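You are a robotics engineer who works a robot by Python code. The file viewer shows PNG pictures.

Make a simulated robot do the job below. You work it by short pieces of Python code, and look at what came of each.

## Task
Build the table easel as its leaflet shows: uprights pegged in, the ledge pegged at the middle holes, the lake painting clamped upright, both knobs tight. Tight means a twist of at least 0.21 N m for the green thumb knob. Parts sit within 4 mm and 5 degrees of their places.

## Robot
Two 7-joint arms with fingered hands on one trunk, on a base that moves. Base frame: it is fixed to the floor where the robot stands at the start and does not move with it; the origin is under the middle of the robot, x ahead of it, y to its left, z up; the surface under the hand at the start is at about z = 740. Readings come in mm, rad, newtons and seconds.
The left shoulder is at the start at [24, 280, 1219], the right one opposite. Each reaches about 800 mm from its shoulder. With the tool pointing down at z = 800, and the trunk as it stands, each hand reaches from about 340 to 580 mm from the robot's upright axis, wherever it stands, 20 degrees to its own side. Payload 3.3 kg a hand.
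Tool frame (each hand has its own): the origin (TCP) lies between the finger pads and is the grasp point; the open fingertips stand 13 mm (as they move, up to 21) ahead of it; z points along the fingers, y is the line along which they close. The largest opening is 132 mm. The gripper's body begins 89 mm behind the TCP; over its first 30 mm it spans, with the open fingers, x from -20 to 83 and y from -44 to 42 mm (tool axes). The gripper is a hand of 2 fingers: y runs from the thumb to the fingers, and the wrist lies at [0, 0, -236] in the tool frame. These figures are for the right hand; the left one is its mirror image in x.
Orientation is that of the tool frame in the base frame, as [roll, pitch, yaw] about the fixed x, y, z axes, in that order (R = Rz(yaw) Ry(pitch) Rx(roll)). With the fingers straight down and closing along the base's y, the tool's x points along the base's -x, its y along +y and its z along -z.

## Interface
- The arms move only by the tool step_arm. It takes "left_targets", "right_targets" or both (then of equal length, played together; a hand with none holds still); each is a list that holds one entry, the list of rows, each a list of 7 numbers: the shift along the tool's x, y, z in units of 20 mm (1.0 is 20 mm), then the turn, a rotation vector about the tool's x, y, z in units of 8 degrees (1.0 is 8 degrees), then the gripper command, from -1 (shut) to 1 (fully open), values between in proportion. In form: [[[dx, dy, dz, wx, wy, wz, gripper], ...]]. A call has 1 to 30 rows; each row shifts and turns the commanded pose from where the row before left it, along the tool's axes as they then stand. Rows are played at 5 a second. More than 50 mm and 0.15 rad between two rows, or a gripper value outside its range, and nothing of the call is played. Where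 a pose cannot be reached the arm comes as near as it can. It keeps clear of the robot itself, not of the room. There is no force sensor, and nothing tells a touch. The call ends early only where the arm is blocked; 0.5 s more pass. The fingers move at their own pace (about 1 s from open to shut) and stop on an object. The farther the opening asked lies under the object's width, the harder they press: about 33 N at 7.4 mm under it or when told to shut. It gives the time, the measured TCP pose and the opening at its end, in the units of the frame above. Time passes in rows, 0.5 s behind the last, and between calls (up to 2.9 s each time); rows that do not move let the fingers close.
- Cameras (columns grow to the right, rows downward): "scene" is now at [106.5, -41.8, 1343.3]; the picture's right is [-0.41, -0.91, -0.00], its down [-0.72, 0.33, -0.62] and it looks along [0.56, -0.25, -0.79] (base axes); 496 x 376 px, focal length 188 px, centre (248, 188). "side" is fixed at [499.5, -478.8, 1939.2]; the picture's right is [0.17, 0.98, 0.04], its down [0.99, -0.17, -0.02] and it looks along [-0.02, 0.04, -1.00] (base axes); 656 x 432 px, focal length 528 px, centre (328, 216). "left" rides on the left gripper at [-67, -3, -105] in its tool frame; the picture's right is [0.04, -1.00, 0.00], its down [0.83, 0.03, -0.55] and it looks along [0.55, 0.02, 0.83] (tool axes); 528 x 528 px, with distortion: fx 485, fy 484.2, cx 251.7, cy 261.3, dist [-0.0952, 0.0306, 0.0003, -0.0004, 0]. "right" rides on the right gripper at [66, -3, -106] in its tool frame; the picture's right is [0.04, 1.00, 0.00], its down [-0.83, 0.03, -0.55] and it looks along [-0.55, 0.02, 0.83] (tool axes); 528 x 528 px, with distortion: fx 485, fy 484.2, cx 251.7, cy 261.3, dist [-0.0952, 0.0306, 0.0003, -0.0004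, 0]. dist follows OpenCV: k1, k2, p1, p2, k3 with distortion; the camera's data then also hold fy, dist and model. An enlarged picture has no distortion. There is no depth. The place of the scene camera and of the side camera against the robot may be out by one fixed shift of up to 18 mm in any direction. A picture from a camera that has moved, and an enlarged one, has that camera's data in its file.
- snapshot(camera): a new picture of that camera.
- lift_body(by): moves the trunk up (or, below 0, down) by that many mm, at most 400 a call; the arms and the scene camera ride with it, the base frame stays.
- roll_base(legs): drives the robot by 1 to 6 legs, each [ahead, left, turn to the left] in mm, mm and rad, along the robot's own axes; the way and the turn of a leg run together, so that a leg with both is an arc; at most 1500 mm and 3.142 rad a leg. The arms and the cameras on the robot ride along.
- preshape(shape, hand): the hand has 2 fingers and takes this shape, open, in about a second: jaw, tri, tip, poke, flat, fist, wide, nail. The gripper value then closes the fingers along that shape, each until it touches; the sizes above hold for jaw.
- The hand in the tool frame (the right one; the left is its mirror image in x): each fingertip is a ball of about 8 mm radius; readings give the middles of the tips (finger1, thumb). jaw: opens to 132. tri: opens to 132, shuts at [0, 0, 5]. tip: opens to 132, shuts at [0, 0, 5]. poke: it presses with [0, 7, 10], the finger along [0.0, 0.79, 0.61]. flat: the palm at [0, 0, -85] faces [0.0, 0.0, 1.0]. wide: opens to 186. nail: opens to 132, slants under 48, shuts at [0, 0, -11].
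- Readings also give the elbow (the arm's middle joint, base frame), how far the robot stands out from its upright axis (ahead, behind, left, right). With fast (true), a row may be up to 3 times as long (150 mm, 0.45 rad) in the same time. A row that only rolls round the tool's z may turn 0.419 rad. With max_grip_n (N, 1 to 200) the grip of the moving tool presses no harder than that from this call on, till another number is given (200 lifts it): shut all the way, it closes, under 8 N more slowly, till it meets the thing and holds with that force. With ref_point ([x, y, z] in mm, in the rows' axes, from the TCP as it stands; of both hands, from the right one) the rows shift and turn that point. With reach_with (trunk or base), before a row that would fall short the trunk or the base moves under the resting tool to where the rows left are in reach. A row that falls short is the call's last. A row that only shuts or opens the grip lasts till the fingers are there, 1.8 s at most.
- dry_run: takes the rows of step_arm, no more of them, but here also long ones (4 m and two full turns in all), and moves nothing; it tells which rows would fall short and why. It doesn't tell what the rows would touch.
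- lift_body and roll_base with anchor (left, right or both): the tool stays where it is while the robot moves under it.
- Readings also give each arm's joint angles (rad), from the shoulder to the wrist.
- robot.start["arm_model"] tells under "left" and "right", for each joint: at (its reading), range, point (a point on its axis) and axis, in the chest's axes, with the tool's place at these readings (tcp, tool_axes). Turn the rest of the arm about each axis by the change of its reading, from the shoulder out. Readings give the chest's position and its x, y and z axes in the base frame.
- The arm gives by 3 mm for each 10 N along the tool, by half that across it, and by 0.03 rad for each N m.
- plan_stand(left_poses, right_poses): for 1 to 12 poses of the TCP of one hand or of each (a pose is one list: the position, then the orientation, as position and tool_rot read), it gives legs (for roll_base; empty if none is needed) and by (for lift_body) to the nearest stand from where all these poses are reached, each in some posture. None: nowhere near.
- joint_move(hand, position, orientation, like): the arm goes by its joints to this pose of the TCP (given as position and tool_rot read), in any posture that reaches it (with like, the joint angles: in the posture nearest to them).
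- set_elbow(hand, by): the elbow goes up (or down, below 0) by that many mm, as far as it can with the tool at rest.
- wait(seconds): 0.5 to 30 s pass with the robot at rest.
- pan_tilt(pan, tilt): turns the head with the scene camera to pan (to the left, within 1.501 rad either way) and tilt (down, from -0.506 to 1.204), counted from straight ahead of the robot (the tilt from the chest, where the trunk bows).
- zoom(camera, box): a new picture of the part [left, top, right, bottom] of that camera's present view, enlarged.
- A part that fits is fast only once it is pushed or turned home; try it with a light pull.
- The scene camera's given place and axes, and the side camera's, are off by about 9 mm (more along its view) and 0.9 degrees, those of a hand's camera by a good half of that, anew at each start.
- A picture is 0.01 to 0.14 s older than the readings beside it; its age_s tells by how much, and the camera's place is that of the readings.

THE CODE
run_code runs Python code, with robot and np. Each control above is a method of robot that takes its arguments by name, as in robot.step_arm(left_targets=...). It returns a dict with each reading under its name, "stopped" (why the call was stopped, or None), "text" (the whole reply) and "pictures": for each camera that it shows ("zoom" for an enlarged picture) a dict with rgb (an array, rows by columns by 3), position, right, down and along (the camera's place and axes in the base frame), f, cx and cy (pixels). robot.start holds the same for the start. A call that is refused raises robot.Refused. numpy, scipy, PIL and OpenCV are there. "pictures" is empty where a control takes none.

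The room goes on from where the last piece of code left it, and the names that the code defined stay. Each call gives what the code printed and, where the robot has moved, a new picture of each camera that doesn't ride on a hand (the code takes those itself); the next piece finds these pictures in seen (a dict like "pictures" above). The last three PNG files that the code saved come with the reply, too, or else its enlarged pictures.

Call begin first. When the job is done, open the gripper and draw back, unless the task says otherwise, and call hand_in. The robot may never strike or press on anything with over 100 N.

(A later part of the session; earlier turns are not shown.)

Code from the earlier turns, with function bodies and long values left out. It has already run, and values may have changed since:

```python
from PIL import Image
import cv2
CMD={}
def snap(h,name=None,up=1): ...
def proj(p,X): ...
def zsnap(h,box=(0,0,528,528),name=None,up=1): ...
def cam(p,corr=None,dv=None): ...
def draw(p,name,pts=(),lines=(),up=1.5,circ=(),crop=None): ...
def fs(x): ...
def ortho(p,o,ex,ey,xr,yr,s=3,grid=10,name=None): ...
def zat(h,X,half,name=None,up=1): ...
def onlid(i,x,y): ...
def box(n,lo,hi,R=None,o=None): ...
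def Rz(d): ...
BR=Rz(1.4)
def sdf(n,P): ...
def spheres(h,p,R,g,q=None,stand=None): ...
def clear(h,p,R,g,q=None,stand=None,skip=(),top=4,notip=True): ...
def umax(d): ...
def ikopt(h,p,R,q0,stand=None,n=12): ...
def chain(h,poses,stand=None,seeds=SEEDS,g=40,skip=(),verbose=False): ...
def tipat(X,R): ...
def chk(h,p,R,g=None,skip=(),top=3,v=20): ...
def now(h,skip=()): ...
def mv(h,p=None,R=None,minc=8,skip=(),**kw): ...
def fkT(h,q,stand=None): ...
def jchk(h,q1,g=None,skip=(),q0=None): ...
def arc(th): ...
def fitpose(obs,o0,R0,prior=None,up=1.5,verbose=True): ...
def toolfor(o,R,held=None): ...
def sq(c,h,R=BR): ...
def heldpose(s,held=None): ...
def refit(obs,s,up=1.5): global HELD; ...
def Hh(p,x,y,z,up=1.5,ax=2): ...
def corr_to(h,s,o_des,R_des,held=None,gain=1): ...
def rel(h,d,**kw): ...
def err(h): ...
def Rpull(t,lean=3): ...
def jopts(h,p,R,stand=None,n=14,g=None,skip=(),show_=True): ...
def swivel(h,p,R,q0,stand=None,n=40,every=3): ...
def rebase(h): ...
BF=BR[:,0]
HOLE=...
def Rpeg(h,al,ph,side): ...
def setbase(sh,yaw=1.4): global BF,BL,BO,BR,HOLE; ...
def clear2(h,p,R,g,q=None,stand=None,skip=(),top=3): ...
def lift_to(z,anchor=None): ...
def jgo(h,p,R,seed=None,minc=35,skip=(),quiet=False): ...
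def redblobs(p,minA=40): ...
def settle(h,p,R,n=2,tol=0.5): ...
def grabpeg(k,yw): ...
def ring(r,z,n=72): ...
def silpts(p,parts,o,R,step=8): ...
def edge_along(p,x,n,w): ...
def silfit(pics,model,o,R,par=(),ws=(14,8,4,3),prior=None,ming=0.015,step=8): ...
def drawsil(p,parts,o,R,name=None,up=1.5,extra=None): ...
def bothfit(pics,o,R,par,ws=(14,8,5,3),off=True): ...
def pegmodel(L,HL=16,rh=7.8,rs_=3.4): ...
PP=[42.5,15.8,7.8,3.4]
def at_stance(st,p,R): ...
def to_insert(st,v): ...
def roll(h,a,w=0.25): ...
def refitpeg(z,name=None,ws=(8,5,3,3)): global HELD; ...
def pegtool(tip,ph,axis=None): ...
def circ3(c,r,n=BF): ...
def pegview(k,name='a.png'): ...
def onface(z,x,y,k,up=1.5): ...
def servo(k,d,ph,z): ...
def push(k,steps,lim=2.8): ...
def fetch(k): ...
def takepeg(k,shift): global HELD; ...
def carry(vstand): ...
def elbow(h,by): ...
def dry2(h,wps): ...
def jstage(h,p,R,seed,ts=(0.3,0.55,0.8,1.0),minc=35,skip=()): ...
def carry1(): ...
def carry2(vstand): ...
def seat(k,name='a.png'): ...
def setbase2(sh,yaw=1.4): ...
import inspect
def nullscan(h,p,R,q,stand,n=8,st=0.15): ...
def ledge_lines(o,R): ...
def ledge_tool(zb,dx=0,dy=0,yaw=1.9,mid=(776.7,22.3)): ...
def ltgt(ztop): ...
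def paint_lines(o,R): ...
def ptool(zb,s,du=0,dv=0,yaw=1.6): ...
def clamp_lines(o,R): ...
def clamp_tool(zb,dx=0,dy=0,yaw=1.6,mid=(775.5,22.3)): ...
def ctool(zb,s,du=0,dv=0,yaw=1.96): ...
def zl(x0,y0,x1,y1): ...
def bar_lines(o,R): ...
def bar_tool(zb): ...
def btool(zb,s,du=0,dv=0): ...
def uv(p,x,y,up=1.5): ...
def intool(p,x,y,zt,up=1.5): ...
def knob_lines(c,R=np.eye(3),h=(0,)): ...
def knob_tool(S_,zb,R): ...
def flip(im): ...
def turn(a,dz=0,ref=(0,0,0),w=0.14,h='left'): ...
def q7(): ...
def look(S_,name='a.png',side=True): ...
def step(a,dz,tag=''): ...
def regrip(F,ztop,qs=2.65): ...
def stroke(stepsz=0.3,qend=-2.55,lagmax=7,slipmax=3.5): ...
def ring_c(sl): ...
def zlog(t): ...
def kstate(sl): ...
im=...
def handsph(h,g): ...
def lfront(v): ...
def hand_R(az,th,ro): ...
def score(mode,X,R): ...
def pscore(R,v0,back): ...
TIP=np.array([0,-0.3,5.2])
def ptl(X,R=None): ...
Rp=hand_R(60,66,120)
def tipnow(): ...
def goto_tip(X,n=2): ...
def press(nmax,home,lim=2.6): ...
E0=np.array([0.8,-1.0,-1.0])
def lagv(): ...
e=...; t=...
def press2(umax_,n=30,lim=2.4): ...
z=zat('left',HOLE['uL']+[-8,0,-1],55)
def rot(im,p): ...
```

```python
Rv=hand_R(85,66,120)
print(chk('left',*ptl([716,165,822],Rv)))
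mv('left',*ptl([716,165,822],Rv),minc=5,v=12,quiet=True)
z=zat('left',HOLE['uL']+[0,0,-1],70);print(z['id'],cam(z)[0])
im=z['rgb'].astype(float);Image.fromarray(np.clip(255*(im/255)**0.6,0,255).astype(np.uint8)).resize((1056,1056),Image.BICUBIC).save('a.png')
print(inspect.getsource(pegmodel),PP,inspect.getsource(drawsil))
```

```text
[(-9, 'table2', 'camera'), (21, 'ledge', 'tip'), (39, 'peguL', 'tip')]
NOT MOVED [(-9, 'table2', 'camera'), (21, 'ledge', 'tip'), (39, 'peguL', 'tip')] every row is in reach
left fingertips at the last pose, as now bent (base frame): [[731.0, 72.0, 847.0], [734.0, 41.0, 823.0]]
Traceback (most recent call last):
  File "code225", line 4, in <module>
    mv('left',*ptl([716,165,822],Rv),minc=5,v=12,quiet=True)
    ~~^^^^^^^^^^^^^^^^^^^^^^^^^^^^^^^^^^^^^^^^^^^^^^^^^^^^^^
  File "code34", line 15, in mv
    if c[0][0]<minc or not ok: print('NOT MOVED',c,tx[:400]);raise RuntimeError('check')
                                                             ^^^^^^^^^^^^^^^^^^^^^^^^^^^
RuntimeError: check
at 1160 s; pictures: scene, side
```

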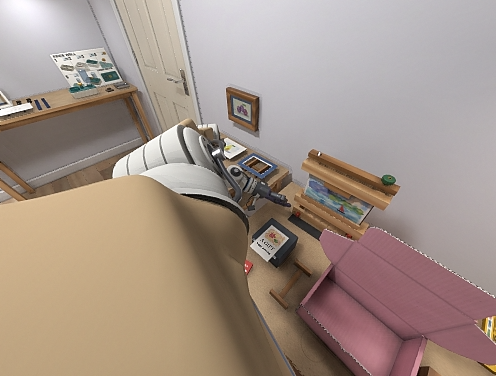

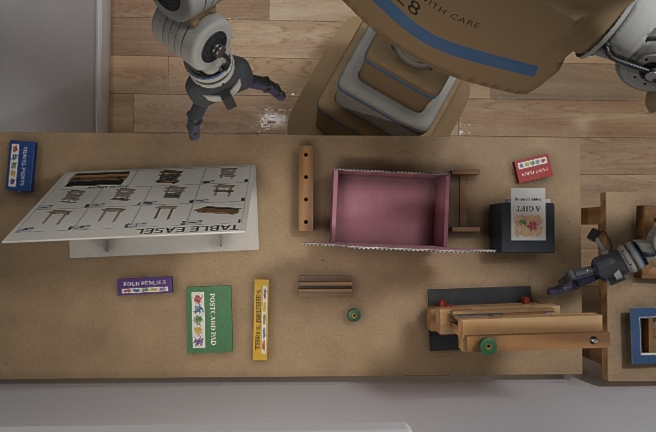

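```python
import inspect
print(tipnow(), HOLE, BF)
```

```text
[713.9 149.  825.4] {'bL': array([750.8, 116.6, 774. ]), 'bR': array([755.4, -73.4, 774. ]), 'uL': array([765.8, 117. , 830. ]), 'uR': array([770.4, -73. , 830. ])} [1. 0. 0.]
at 1160 s; pictures: none, as the robot has not moved
```

```python
np.set_printoptions(precision=2,suppress=True)
print(BF, TIP, CMD['left'][0], now('left'))
s=snap('left','a.png',2)
z=zat('left',[755,117,830],80,'b.png')
print(proj(s,np.array([[755,117,830.]])))
```

```text
[1.   0.02 0.  ] [ 0.  -0.3  5.2] [709.55 153.95 828.35] [(16, 'table2', 'palm'), (19, 'ledge', 'tip'), (35, 'peguL', 'tip')]
[[235.88 254.19]]
at 1160 s; pictures: a.png, b.png
```

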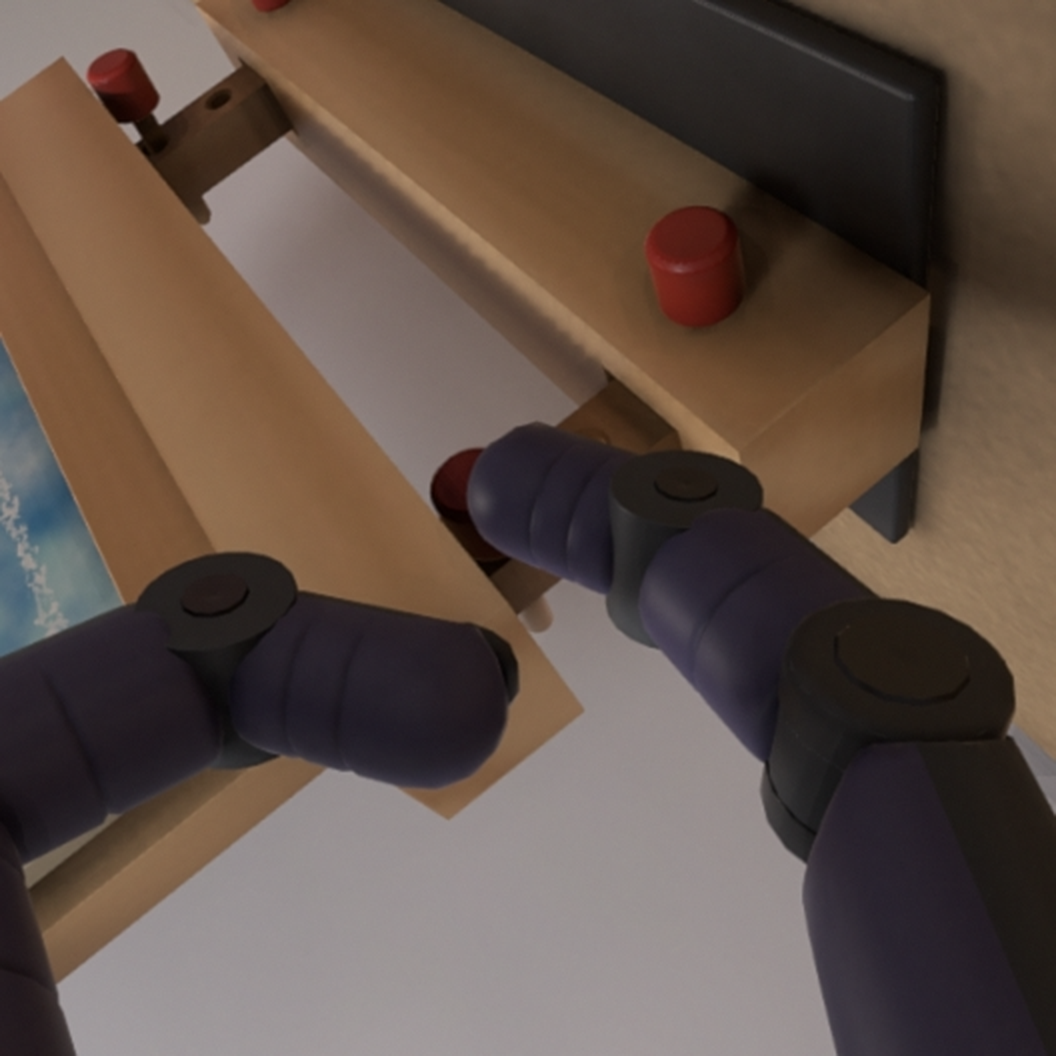

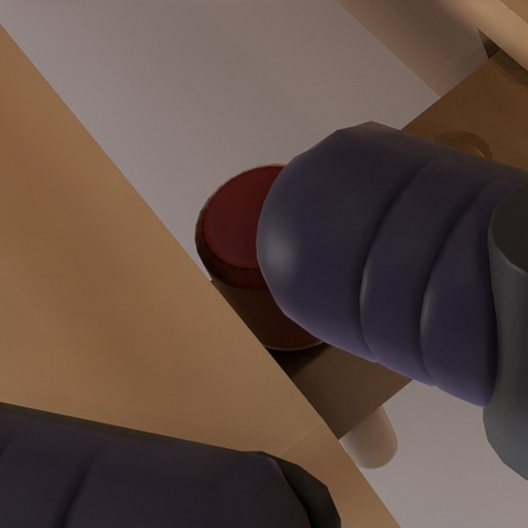

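```python
mv('left',*ptl([712,150,811]),v=10)
z=zat('left',[757,117,830],50,'b.png',2)
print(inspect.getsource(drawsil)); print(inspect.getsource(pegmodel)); print(PP)
```

```text
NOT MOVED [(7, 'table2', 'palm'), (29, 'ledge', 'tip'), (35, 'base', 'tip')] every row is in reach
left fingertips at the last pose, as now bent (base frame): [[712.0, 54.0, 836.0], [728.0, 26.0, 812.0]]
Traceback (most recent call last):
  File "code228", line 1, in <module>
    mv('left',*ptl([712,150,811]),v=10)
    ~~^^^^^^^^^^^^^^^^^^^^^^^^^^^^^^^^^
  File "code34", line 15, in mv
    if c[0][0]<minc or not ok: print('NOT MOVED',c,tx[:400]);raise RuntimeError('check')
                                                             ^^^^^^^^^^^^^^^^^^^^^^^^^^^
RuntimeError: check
at 1160 s; pictures: scene, side
```

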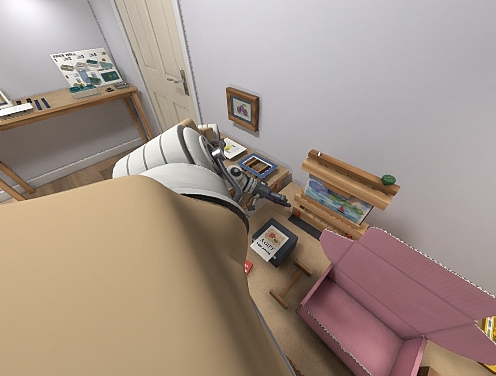

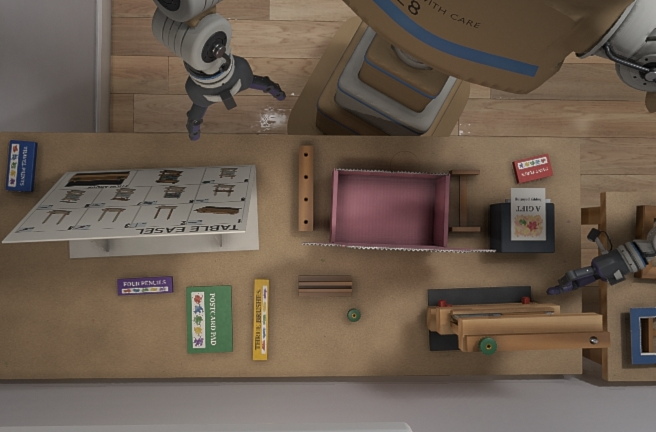

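```python
mv('left',*ptl([694,140,828]),v=10)
z=zat('left',[757,117,830],50,'b.png',2)
print(PP)
```

```text
left [692.63 144.44 830.  ] z [0.46, -0.79, -0.41] y [-0.25, -0.56, 0.79] gap 0.2  err [ 1.08  0.49 -0.35] rot(mrad) [4.15 2.67 1.16] 
   q [0.48, 1.27, -2.05, 1.15, 1.18, 0.43, 1.03] elb [ 492.09  318.3  1149.2 ]
robot [ 173.74 -133.13  -28.95] chest z 1250.5 t 1161.1 stopped None
   path [(20, 'table2', 'palm'), (29, 'ledge', 'tip'), (42, 'gift', 'camera')] now [(24, 'table2', 'palm'), (36, 'ledge', 'tip'), (43, 'gift', 'camera')]
[42.5, 15.8, 7.8, 3.4]
at 1161 s; pictures: scene, side, b.png
```

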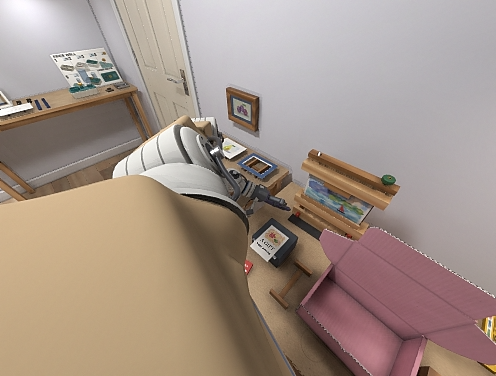

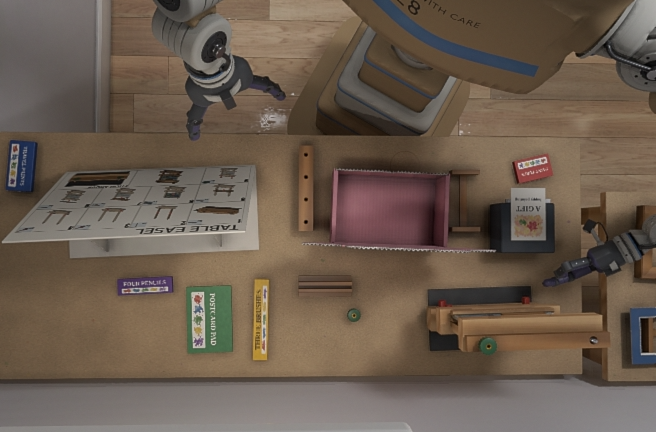

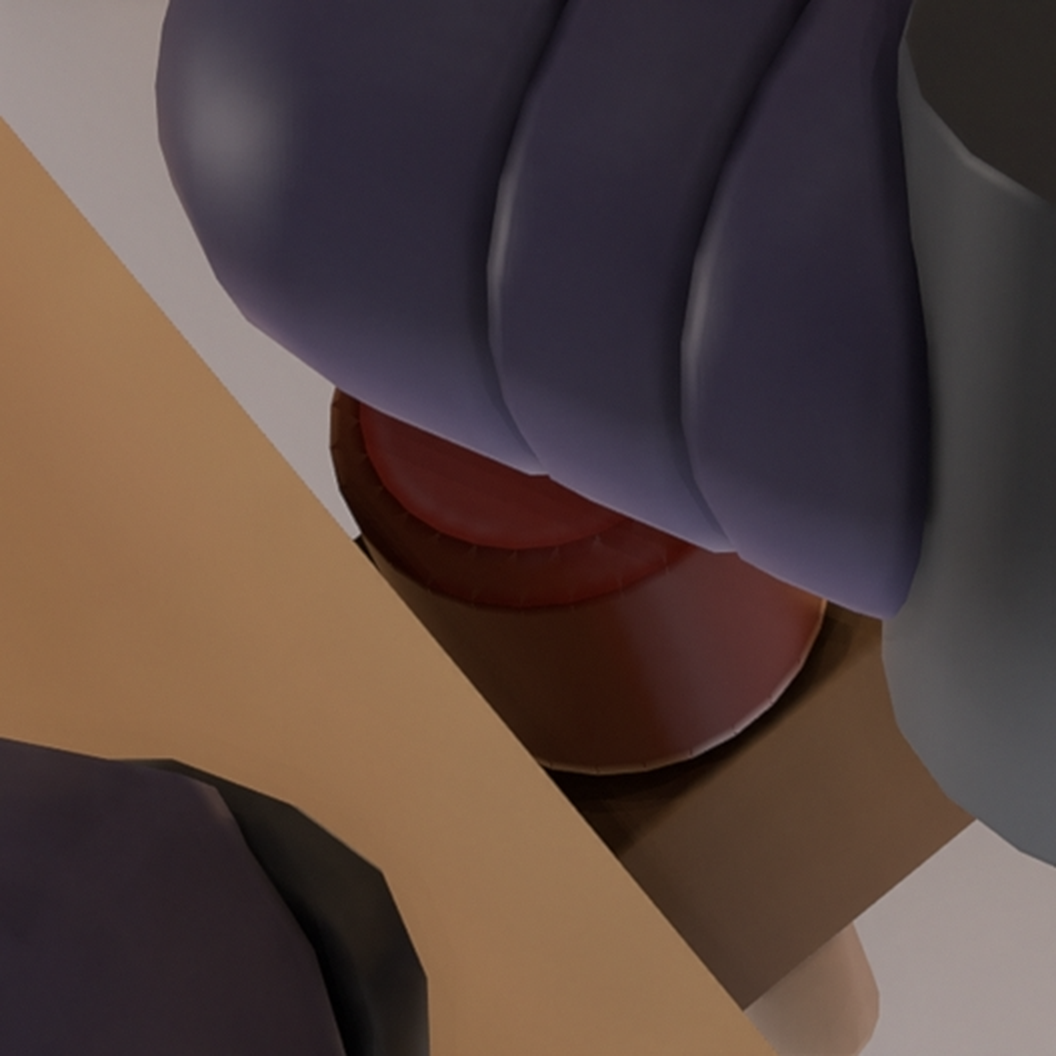

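```python
print(BR)
def uplines(side,du=0,dv=0):
    o=np.array([777.1,22.2,0])+[du,dv,0];v0=95 if side=='L' else -95
    return [[o+BR@[a,v0+b,z_] for z_ in (795,836)] for a,b in((-9,9),(9,9),(-9,-9))]
RPG=np.array([BR[:,1],BR[:,2],BR[:,0]]).T
def pegov(z,side,out=0,du=0,dv=0,dz=0,name='b.png',up=2):
    o=np.array([777.1+du,22.2+dv,830+dz])+BR@[-9-out,95 if side=='L' else -95,0]
    drawsil(z,pegmodel(*PP),o,RPG,name,up,extra=dict(lines=uplines(side,du,dv)))
    return o
print(pegov(z,'L'))
```

```text
[[ 1.   -0.02  0.  ]
 [ 0.02  1.    0.  ]
 [ 0.    0.    1.  ]]
[765.78 116.95 830.  ]
at 1161 s; pictures: b.png
```

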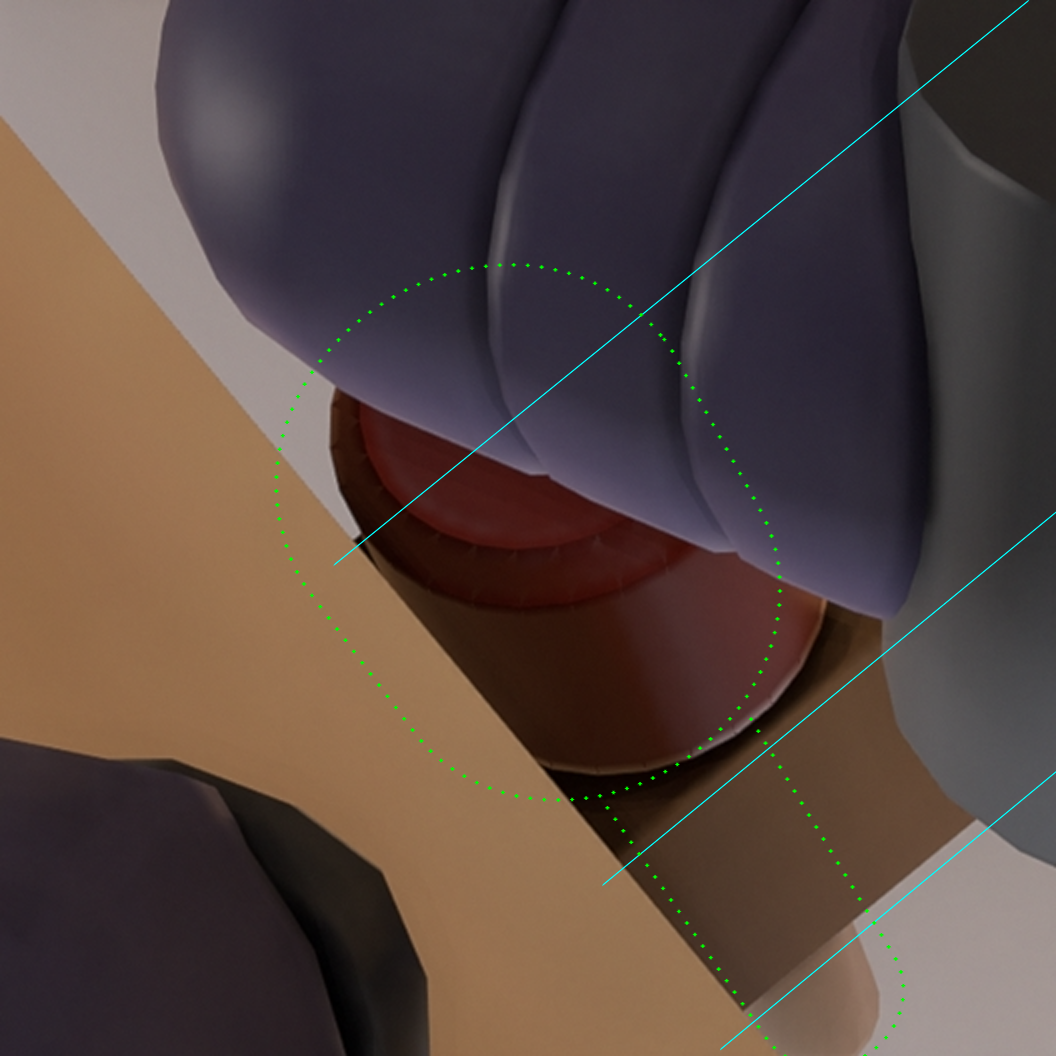

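```python
mv('left',*ptl([708,60,832]),v=15)
mv('left',*ptl([712,-50,829]),v=15)
s=snap('left','a.png',1.5)
z=zat('left',[755,-73,830],70)
print(pegov(z,'R',out=12.5,dz=-2.5))
```

```text
left [706.75  64.88 834.7 ] z [0.46, -0.79, -0.41] y [-0.25, -0.56, 0.79] gap 0.2  err [1.2  0.93 0.35] rot(mrad) [4.15 2.67 1.16] 
   q [0.71, 1.28, -2.07, 1.45, 0.88, 0.3, 0.79] elb [ 512.55  312.6  1161.8 ]
robot [ 173.74 -133.13  -28.95] chest z 1250.6 t 1162.7 stopped None
   path [(13, 'card', 'camera'), (14, 'gift', 'camera'), (25, 'ledge', 'finger')] now [(14, 'card', 'camera'), (16, 'gift', 'camera'), (24, 'ledge', 'finger')]
left [710.33 -47.14 833.  ] z [0.46, -0.79, -0.41] y [-0.25, -0.56, 0.79] gap 0.2  err [ 0.78 -1.09  1.65] rot(mrad) [4.15 2.67 1.16] 
   q [0.83, 1.12, -2.05, 1.59, 0.72, 0.04, 0.68] elb [ 540.14  273.21 1144.7 ]
robot [ 173.74 -133.13  -28.95] chest z 1254.3 t 1164.7 stopped None
   path [(11, 'card', 'camera'), (13, 'gift', 'camera'), (25, 'ledge', 'tip')] now [(20, 'gift', 'camera'), (24, 'ledge', 'tip'), (25, 'lid', 'palm')]
[757.93 -73.3  827.5 ]
at 1165 s; pictures: scene, side, a.png, b.png
```

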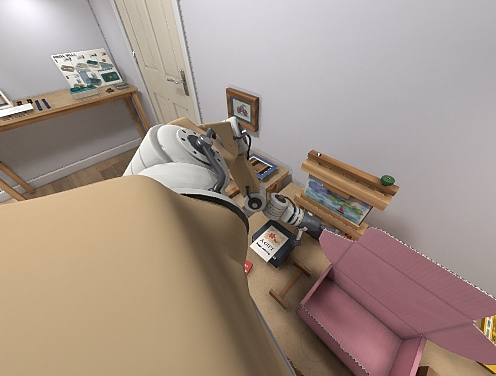

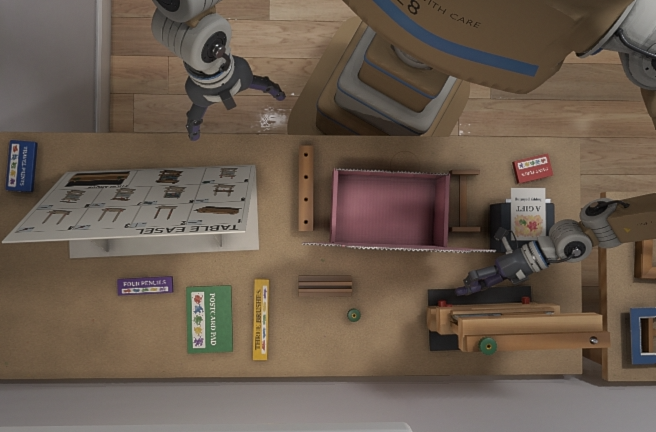

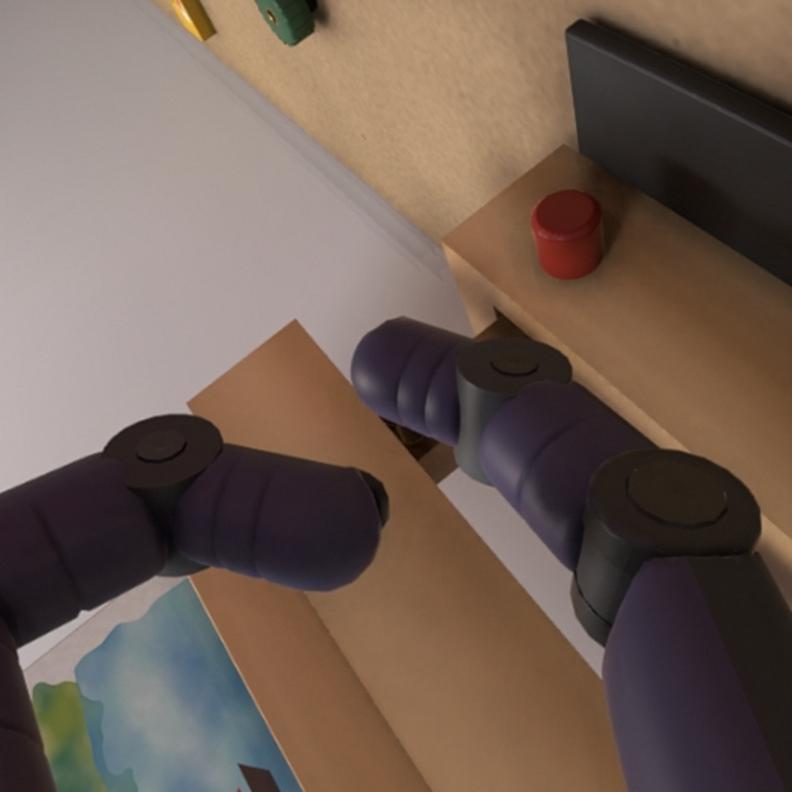

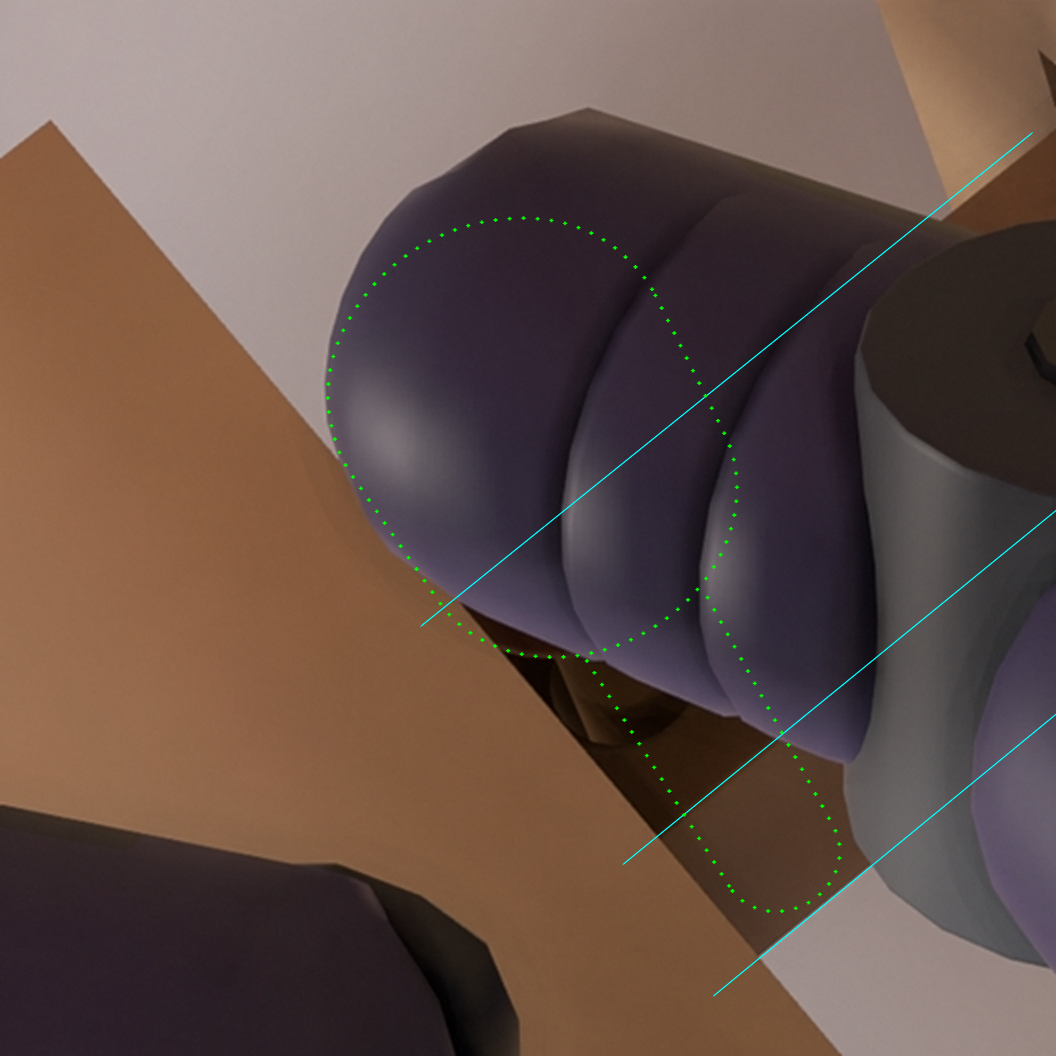

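```python
mv('left',*ptl([726,-73.5,826]),v=8,minc=4)
goto_tip([728,-73.7,826])
t=tipnow();E0=t-(CMD['left'][0]+CMD['left'][1]@TIP);print(t,E0,now('left'))
s=snap('left','a.png',1.5)
z=zat('left',[745,-73,830],90)
print(pegov(z,'R',out=12.5,dz=-2))
```

```text
left [725.02 -70.58 829.  ] z [0.45, -0.79, -0.41] y [-0.26, -0.56, 0.79] gap 0.2  err [ 1.47 -1.03  0.65] rot(mrad) [ 2.16  3.12 -1.75] 
   q [0.85, 1.06, -2.01, 1.54, 0.67, 0.02, 0.7] elb [ 547.33  257.4  1135.4 ]
robot [ 173.74 -133.13  -28.95] chest z 1254.3 t 1165.9 stopped None
   path [(14, 'ledge', 'tip'), (21, 'lid', 'camera'), (21, 'peguR', 'tip')] now [(12, 'ledge', 'tip'), (19, 'peguR', 'tip'), (20, 'lid', 'camera')]
[727.72 -73.79 825.97] [ 0.64 -1.12 -0.18] [(12, 'ledge', 'tip'), (19, 'peguR', 'tip'), (21, 'lid', 'camera')]
[757.93 -73.3  828.  ]
at 1167 s; pictures: scene, side, a.png, b.png
```

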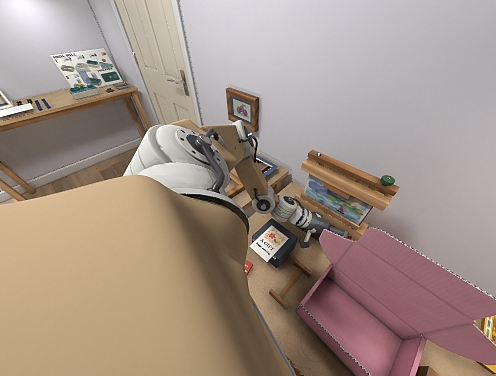

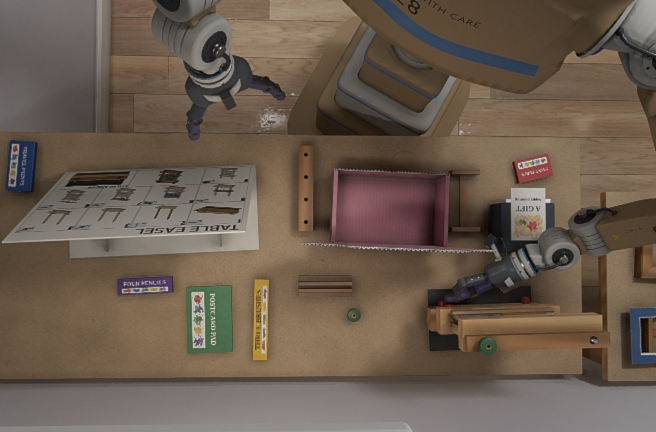

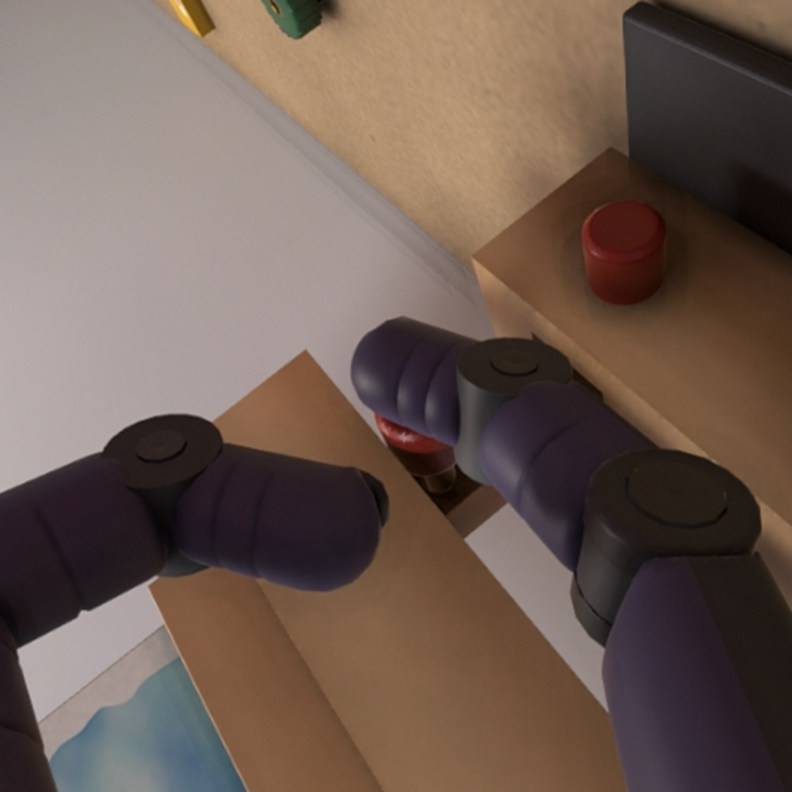

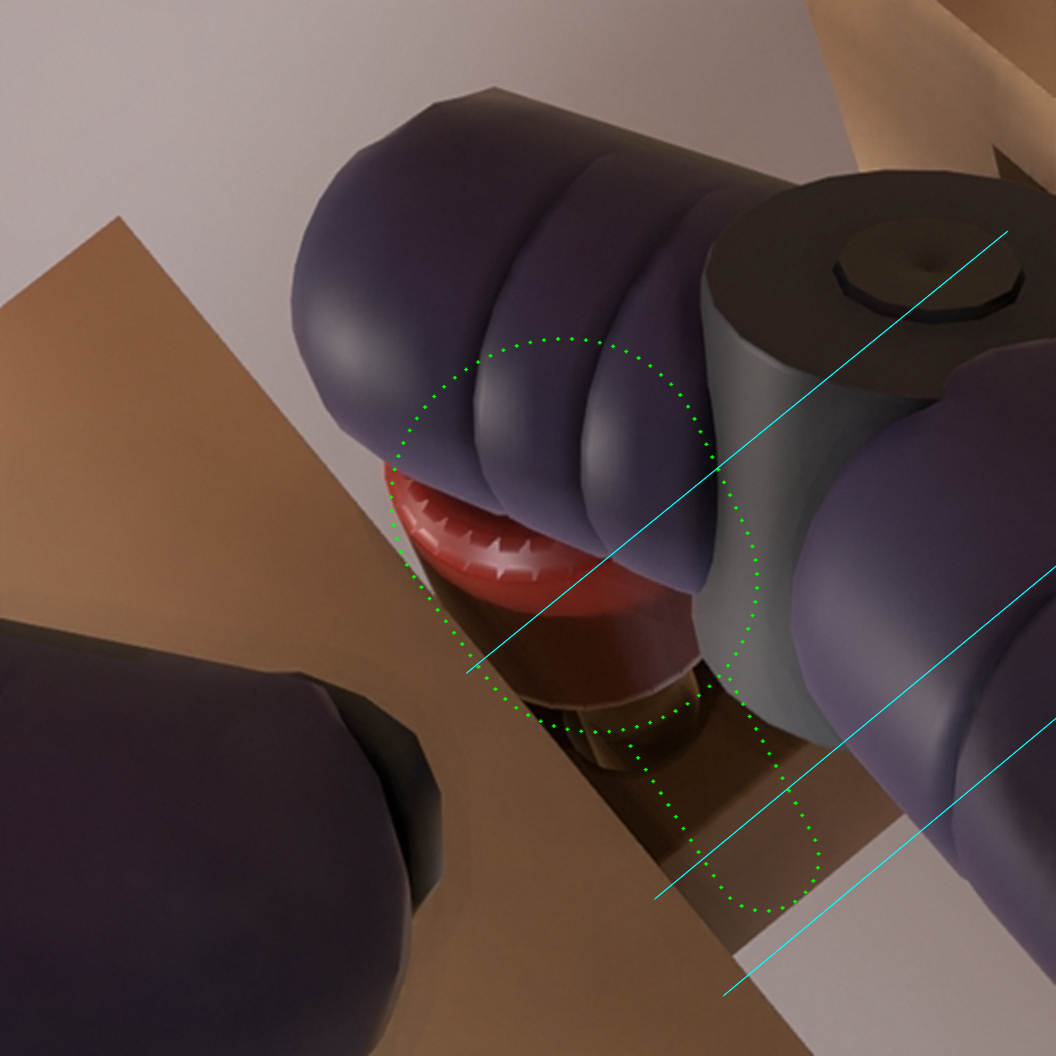

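```python
rel('left',[0,-0.6,0.3],quiet=True)
press2(748.5,n=12)
z=zat('left',[750,-73,830],90,'b.png',2)
```

```text
adv [727.8 -73.9 825.4] [-1.5  0.5 -0.8]
adv [730.9 -72.6 826.6] [0.2 1.7 0.3]
adv [731.8 -74.1 825.3] [-0.4  0.1 -0.9]
adv [734.5 -74.7 827.2] [ 0.7 -0.5  1. ]
adv [734.6 -73.6 825.9] [-0.6  0.6 -0.4]
adv [735.7 -72.9 825.5] [-1.   1.3 -0.8]
adv [736.1 -72.8 825.3] [-2.2  1.3 -0.9]
adv [736.2 -73.3 826.6] [-3.5  0.8  0.3]
rock 1.1 [738.4 -74.2 827. ] [-1.3 -0.1  0.7]
adv [739.3 -74.1 826.5] [-1.9 -0.   0.2]
adv [739.6 -74.1 826. ] [-3.1 -0.1 -0.3]
rock 1.1 [743.8 -74.2 827.4] [ 1.  -0.2  1.1]
at 1176 s; pictures: scene, side, b.png
```

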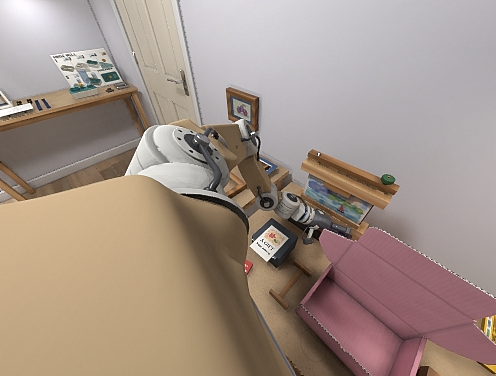

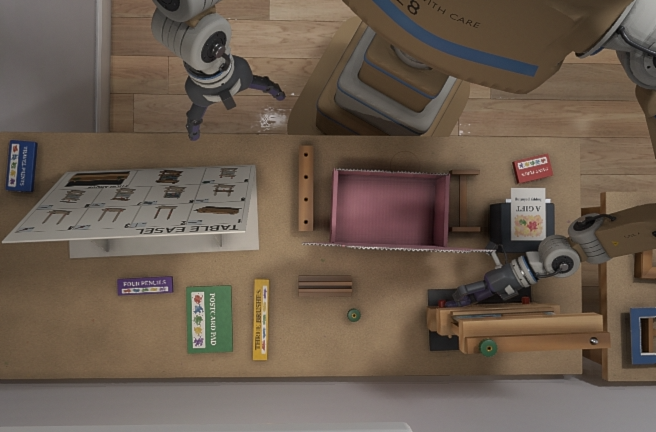

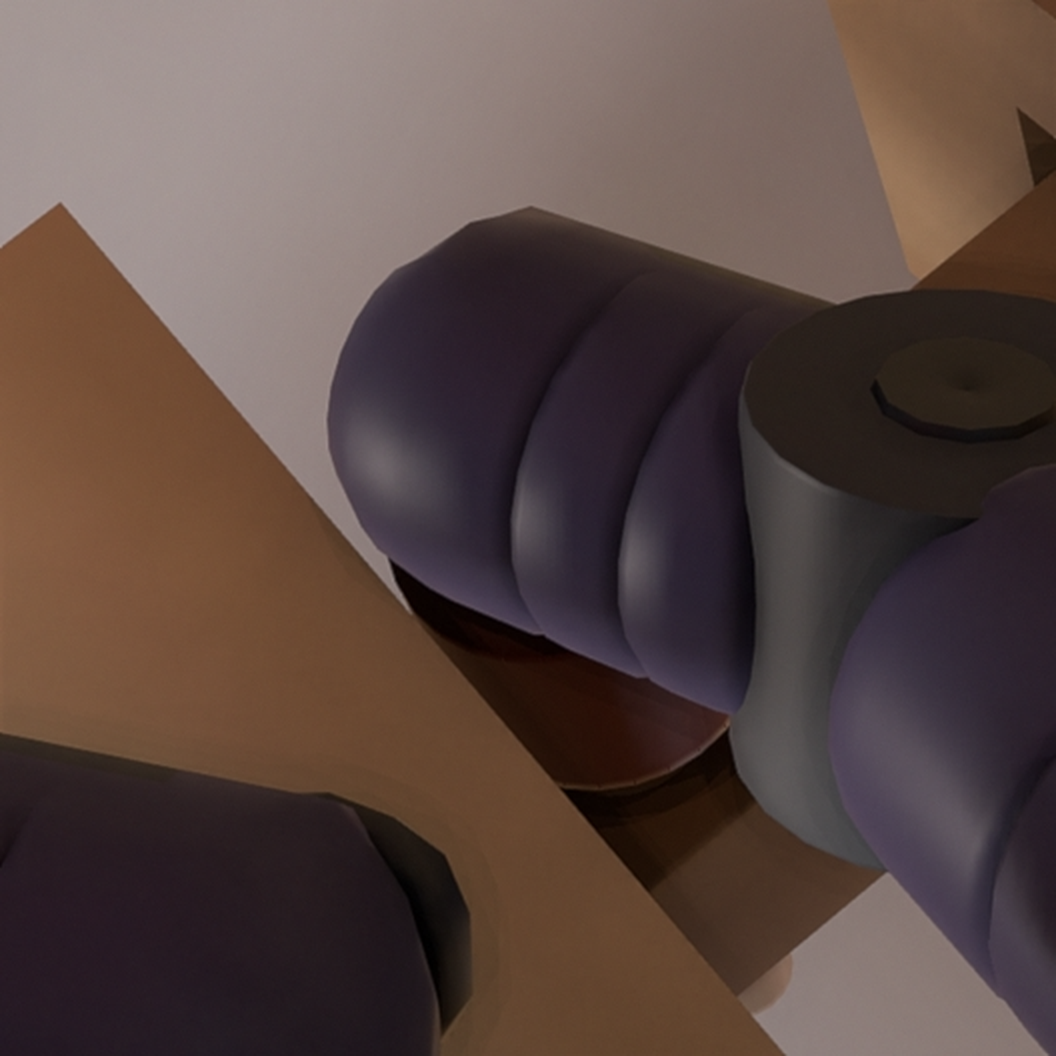

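```python
print(now('left'))
press2(749.5,n=7)
z=zat('left',[750,-73,830],90,'b.png',2)
print(now('left'))
```

```text
[(2, 'ledge', 'tip'), (3, 'peguR', 'tip'), (13, 'ledger', 'finger')]
adv [744.3 -73.6 827.5] [0.1 0.4 1.2]
adv [744.7 -73.3 827.4] [-1.   0.7  1.1]
adv [744.9 -74.  826. ] [-2.3 -0.1 -0.2]
adv [745.3 -73.9 825.5] [-3.4 -0.  -0.8]
rock 2.2 [743.8 -74.7 826. ] [-4.9 -0.9 -0.3]
rock 1.1 [746.9 -73.1 826.2] [-1.8  0.7 -0.1]
adv [748.2 -73.4 825. ] [-2.   0.4 -1.2]
[(-1, 'peguR', 'tip'), (4, 'ledge', 'tip'), (8, 'ledger', 'finger')]
at 1182 s; pictures: scene, side, b.png
```

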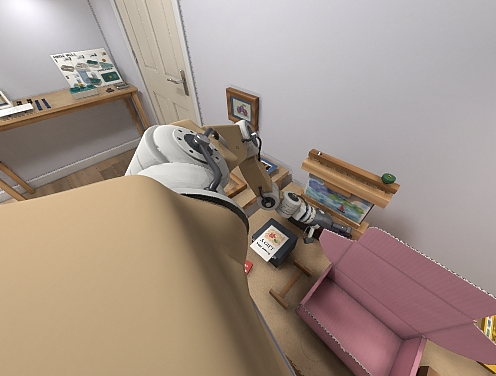

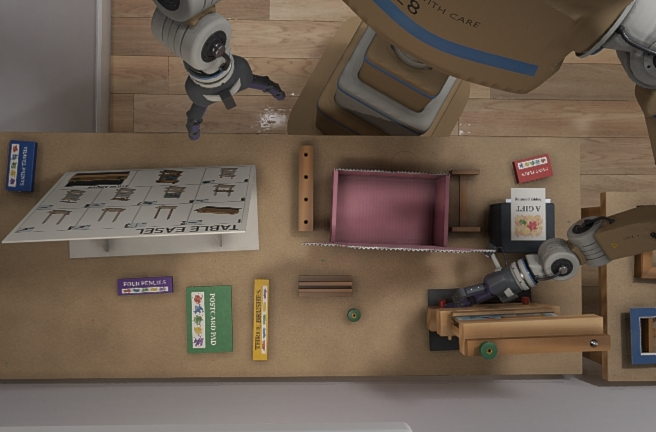

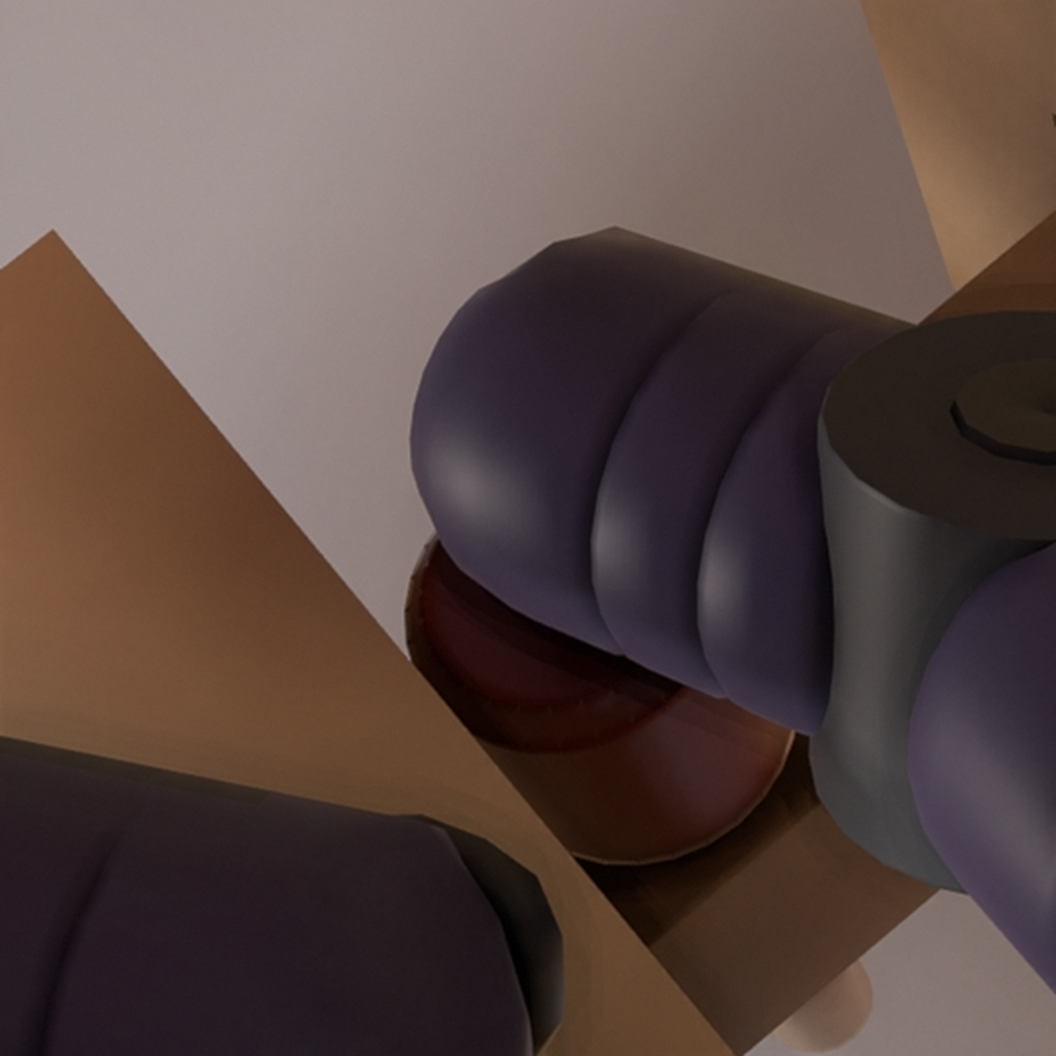

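```python
rel('left',-BF*8,v=1.5,quiet=True)
z=zat('left',[750,-73,830],90,'a.png',2)
rel('left',-BF*20,v=4,quiet=True)
print(tipnow())
z=zat('left',[760,-73,830],70)
print(pegov(z,'R',out=0,dz=-1.5,dv=-1.2))
```

```text
[723.08 -73.91 826.27]
[770.42 -74.19 828.5 ]
at 1185 s; pictures: scene, side, a.png, b.png
```

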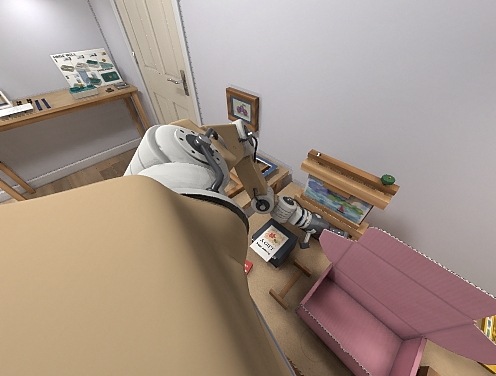

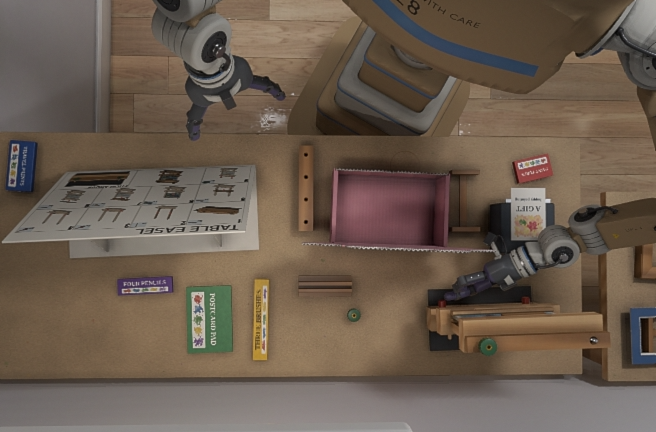

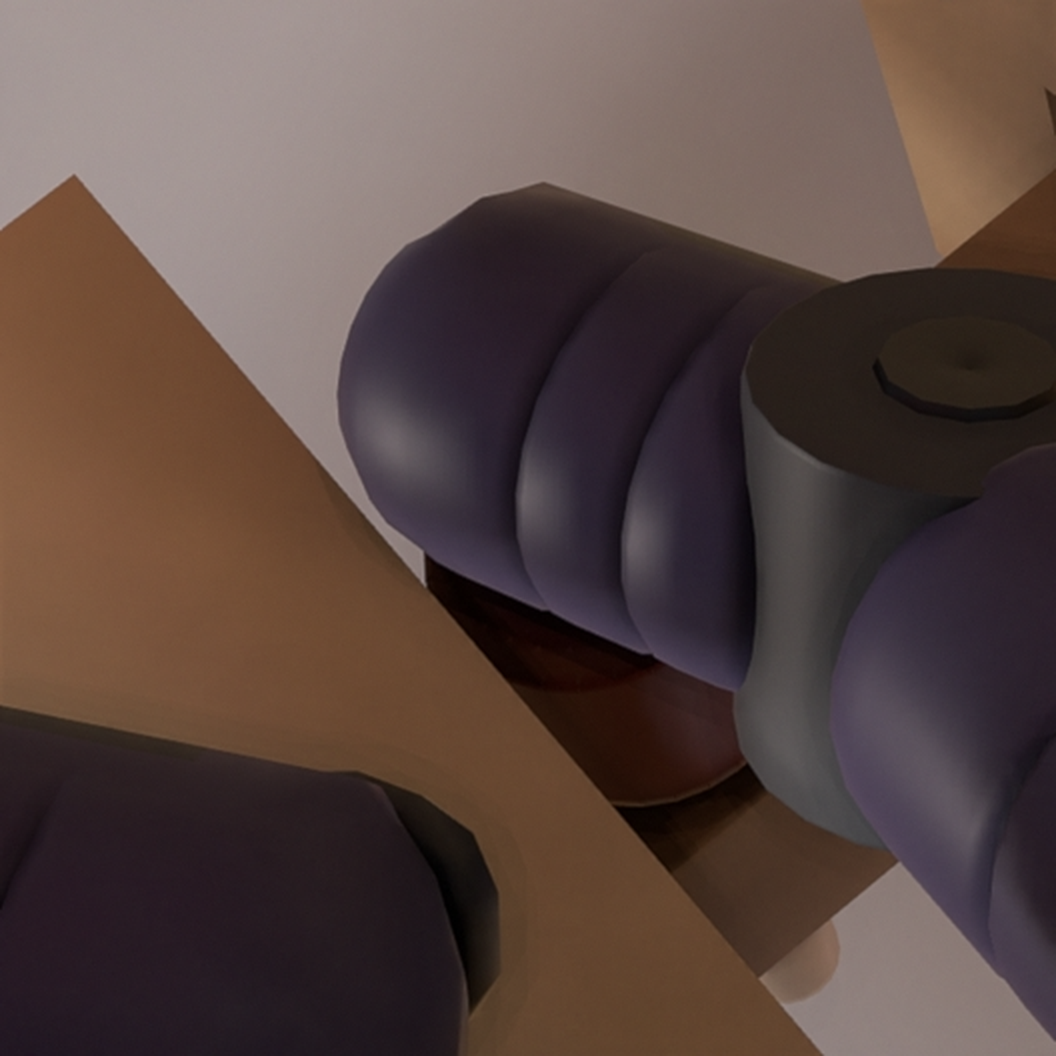

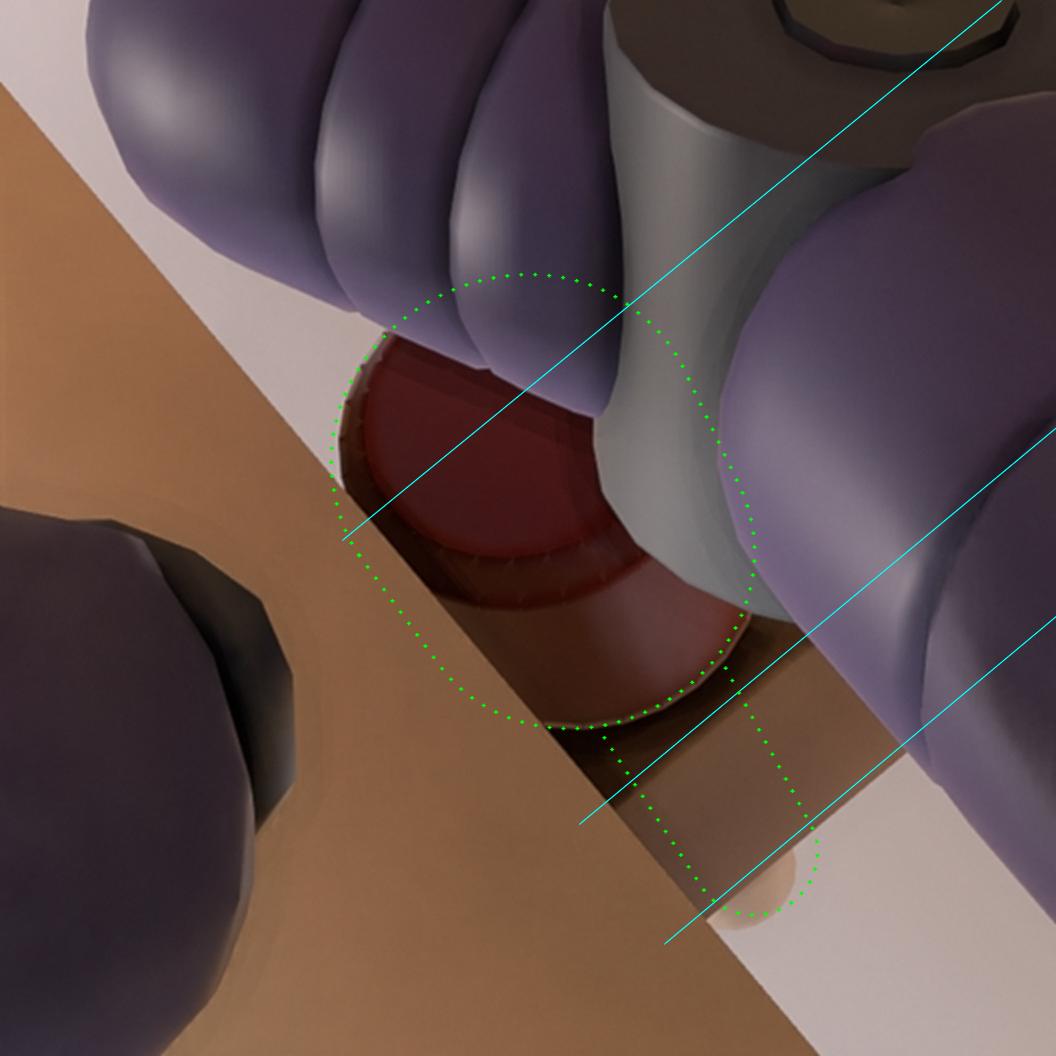

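```python
z=zsnap('side',(420,255,620,387),'a.png',1.6)
z=zsnap('scene',(285,140,420,242),'b.png',2)
s=snap('left','c.png',1.5)
```

```text
at 1185 s; pictures: a.png, b.png, c.png
```

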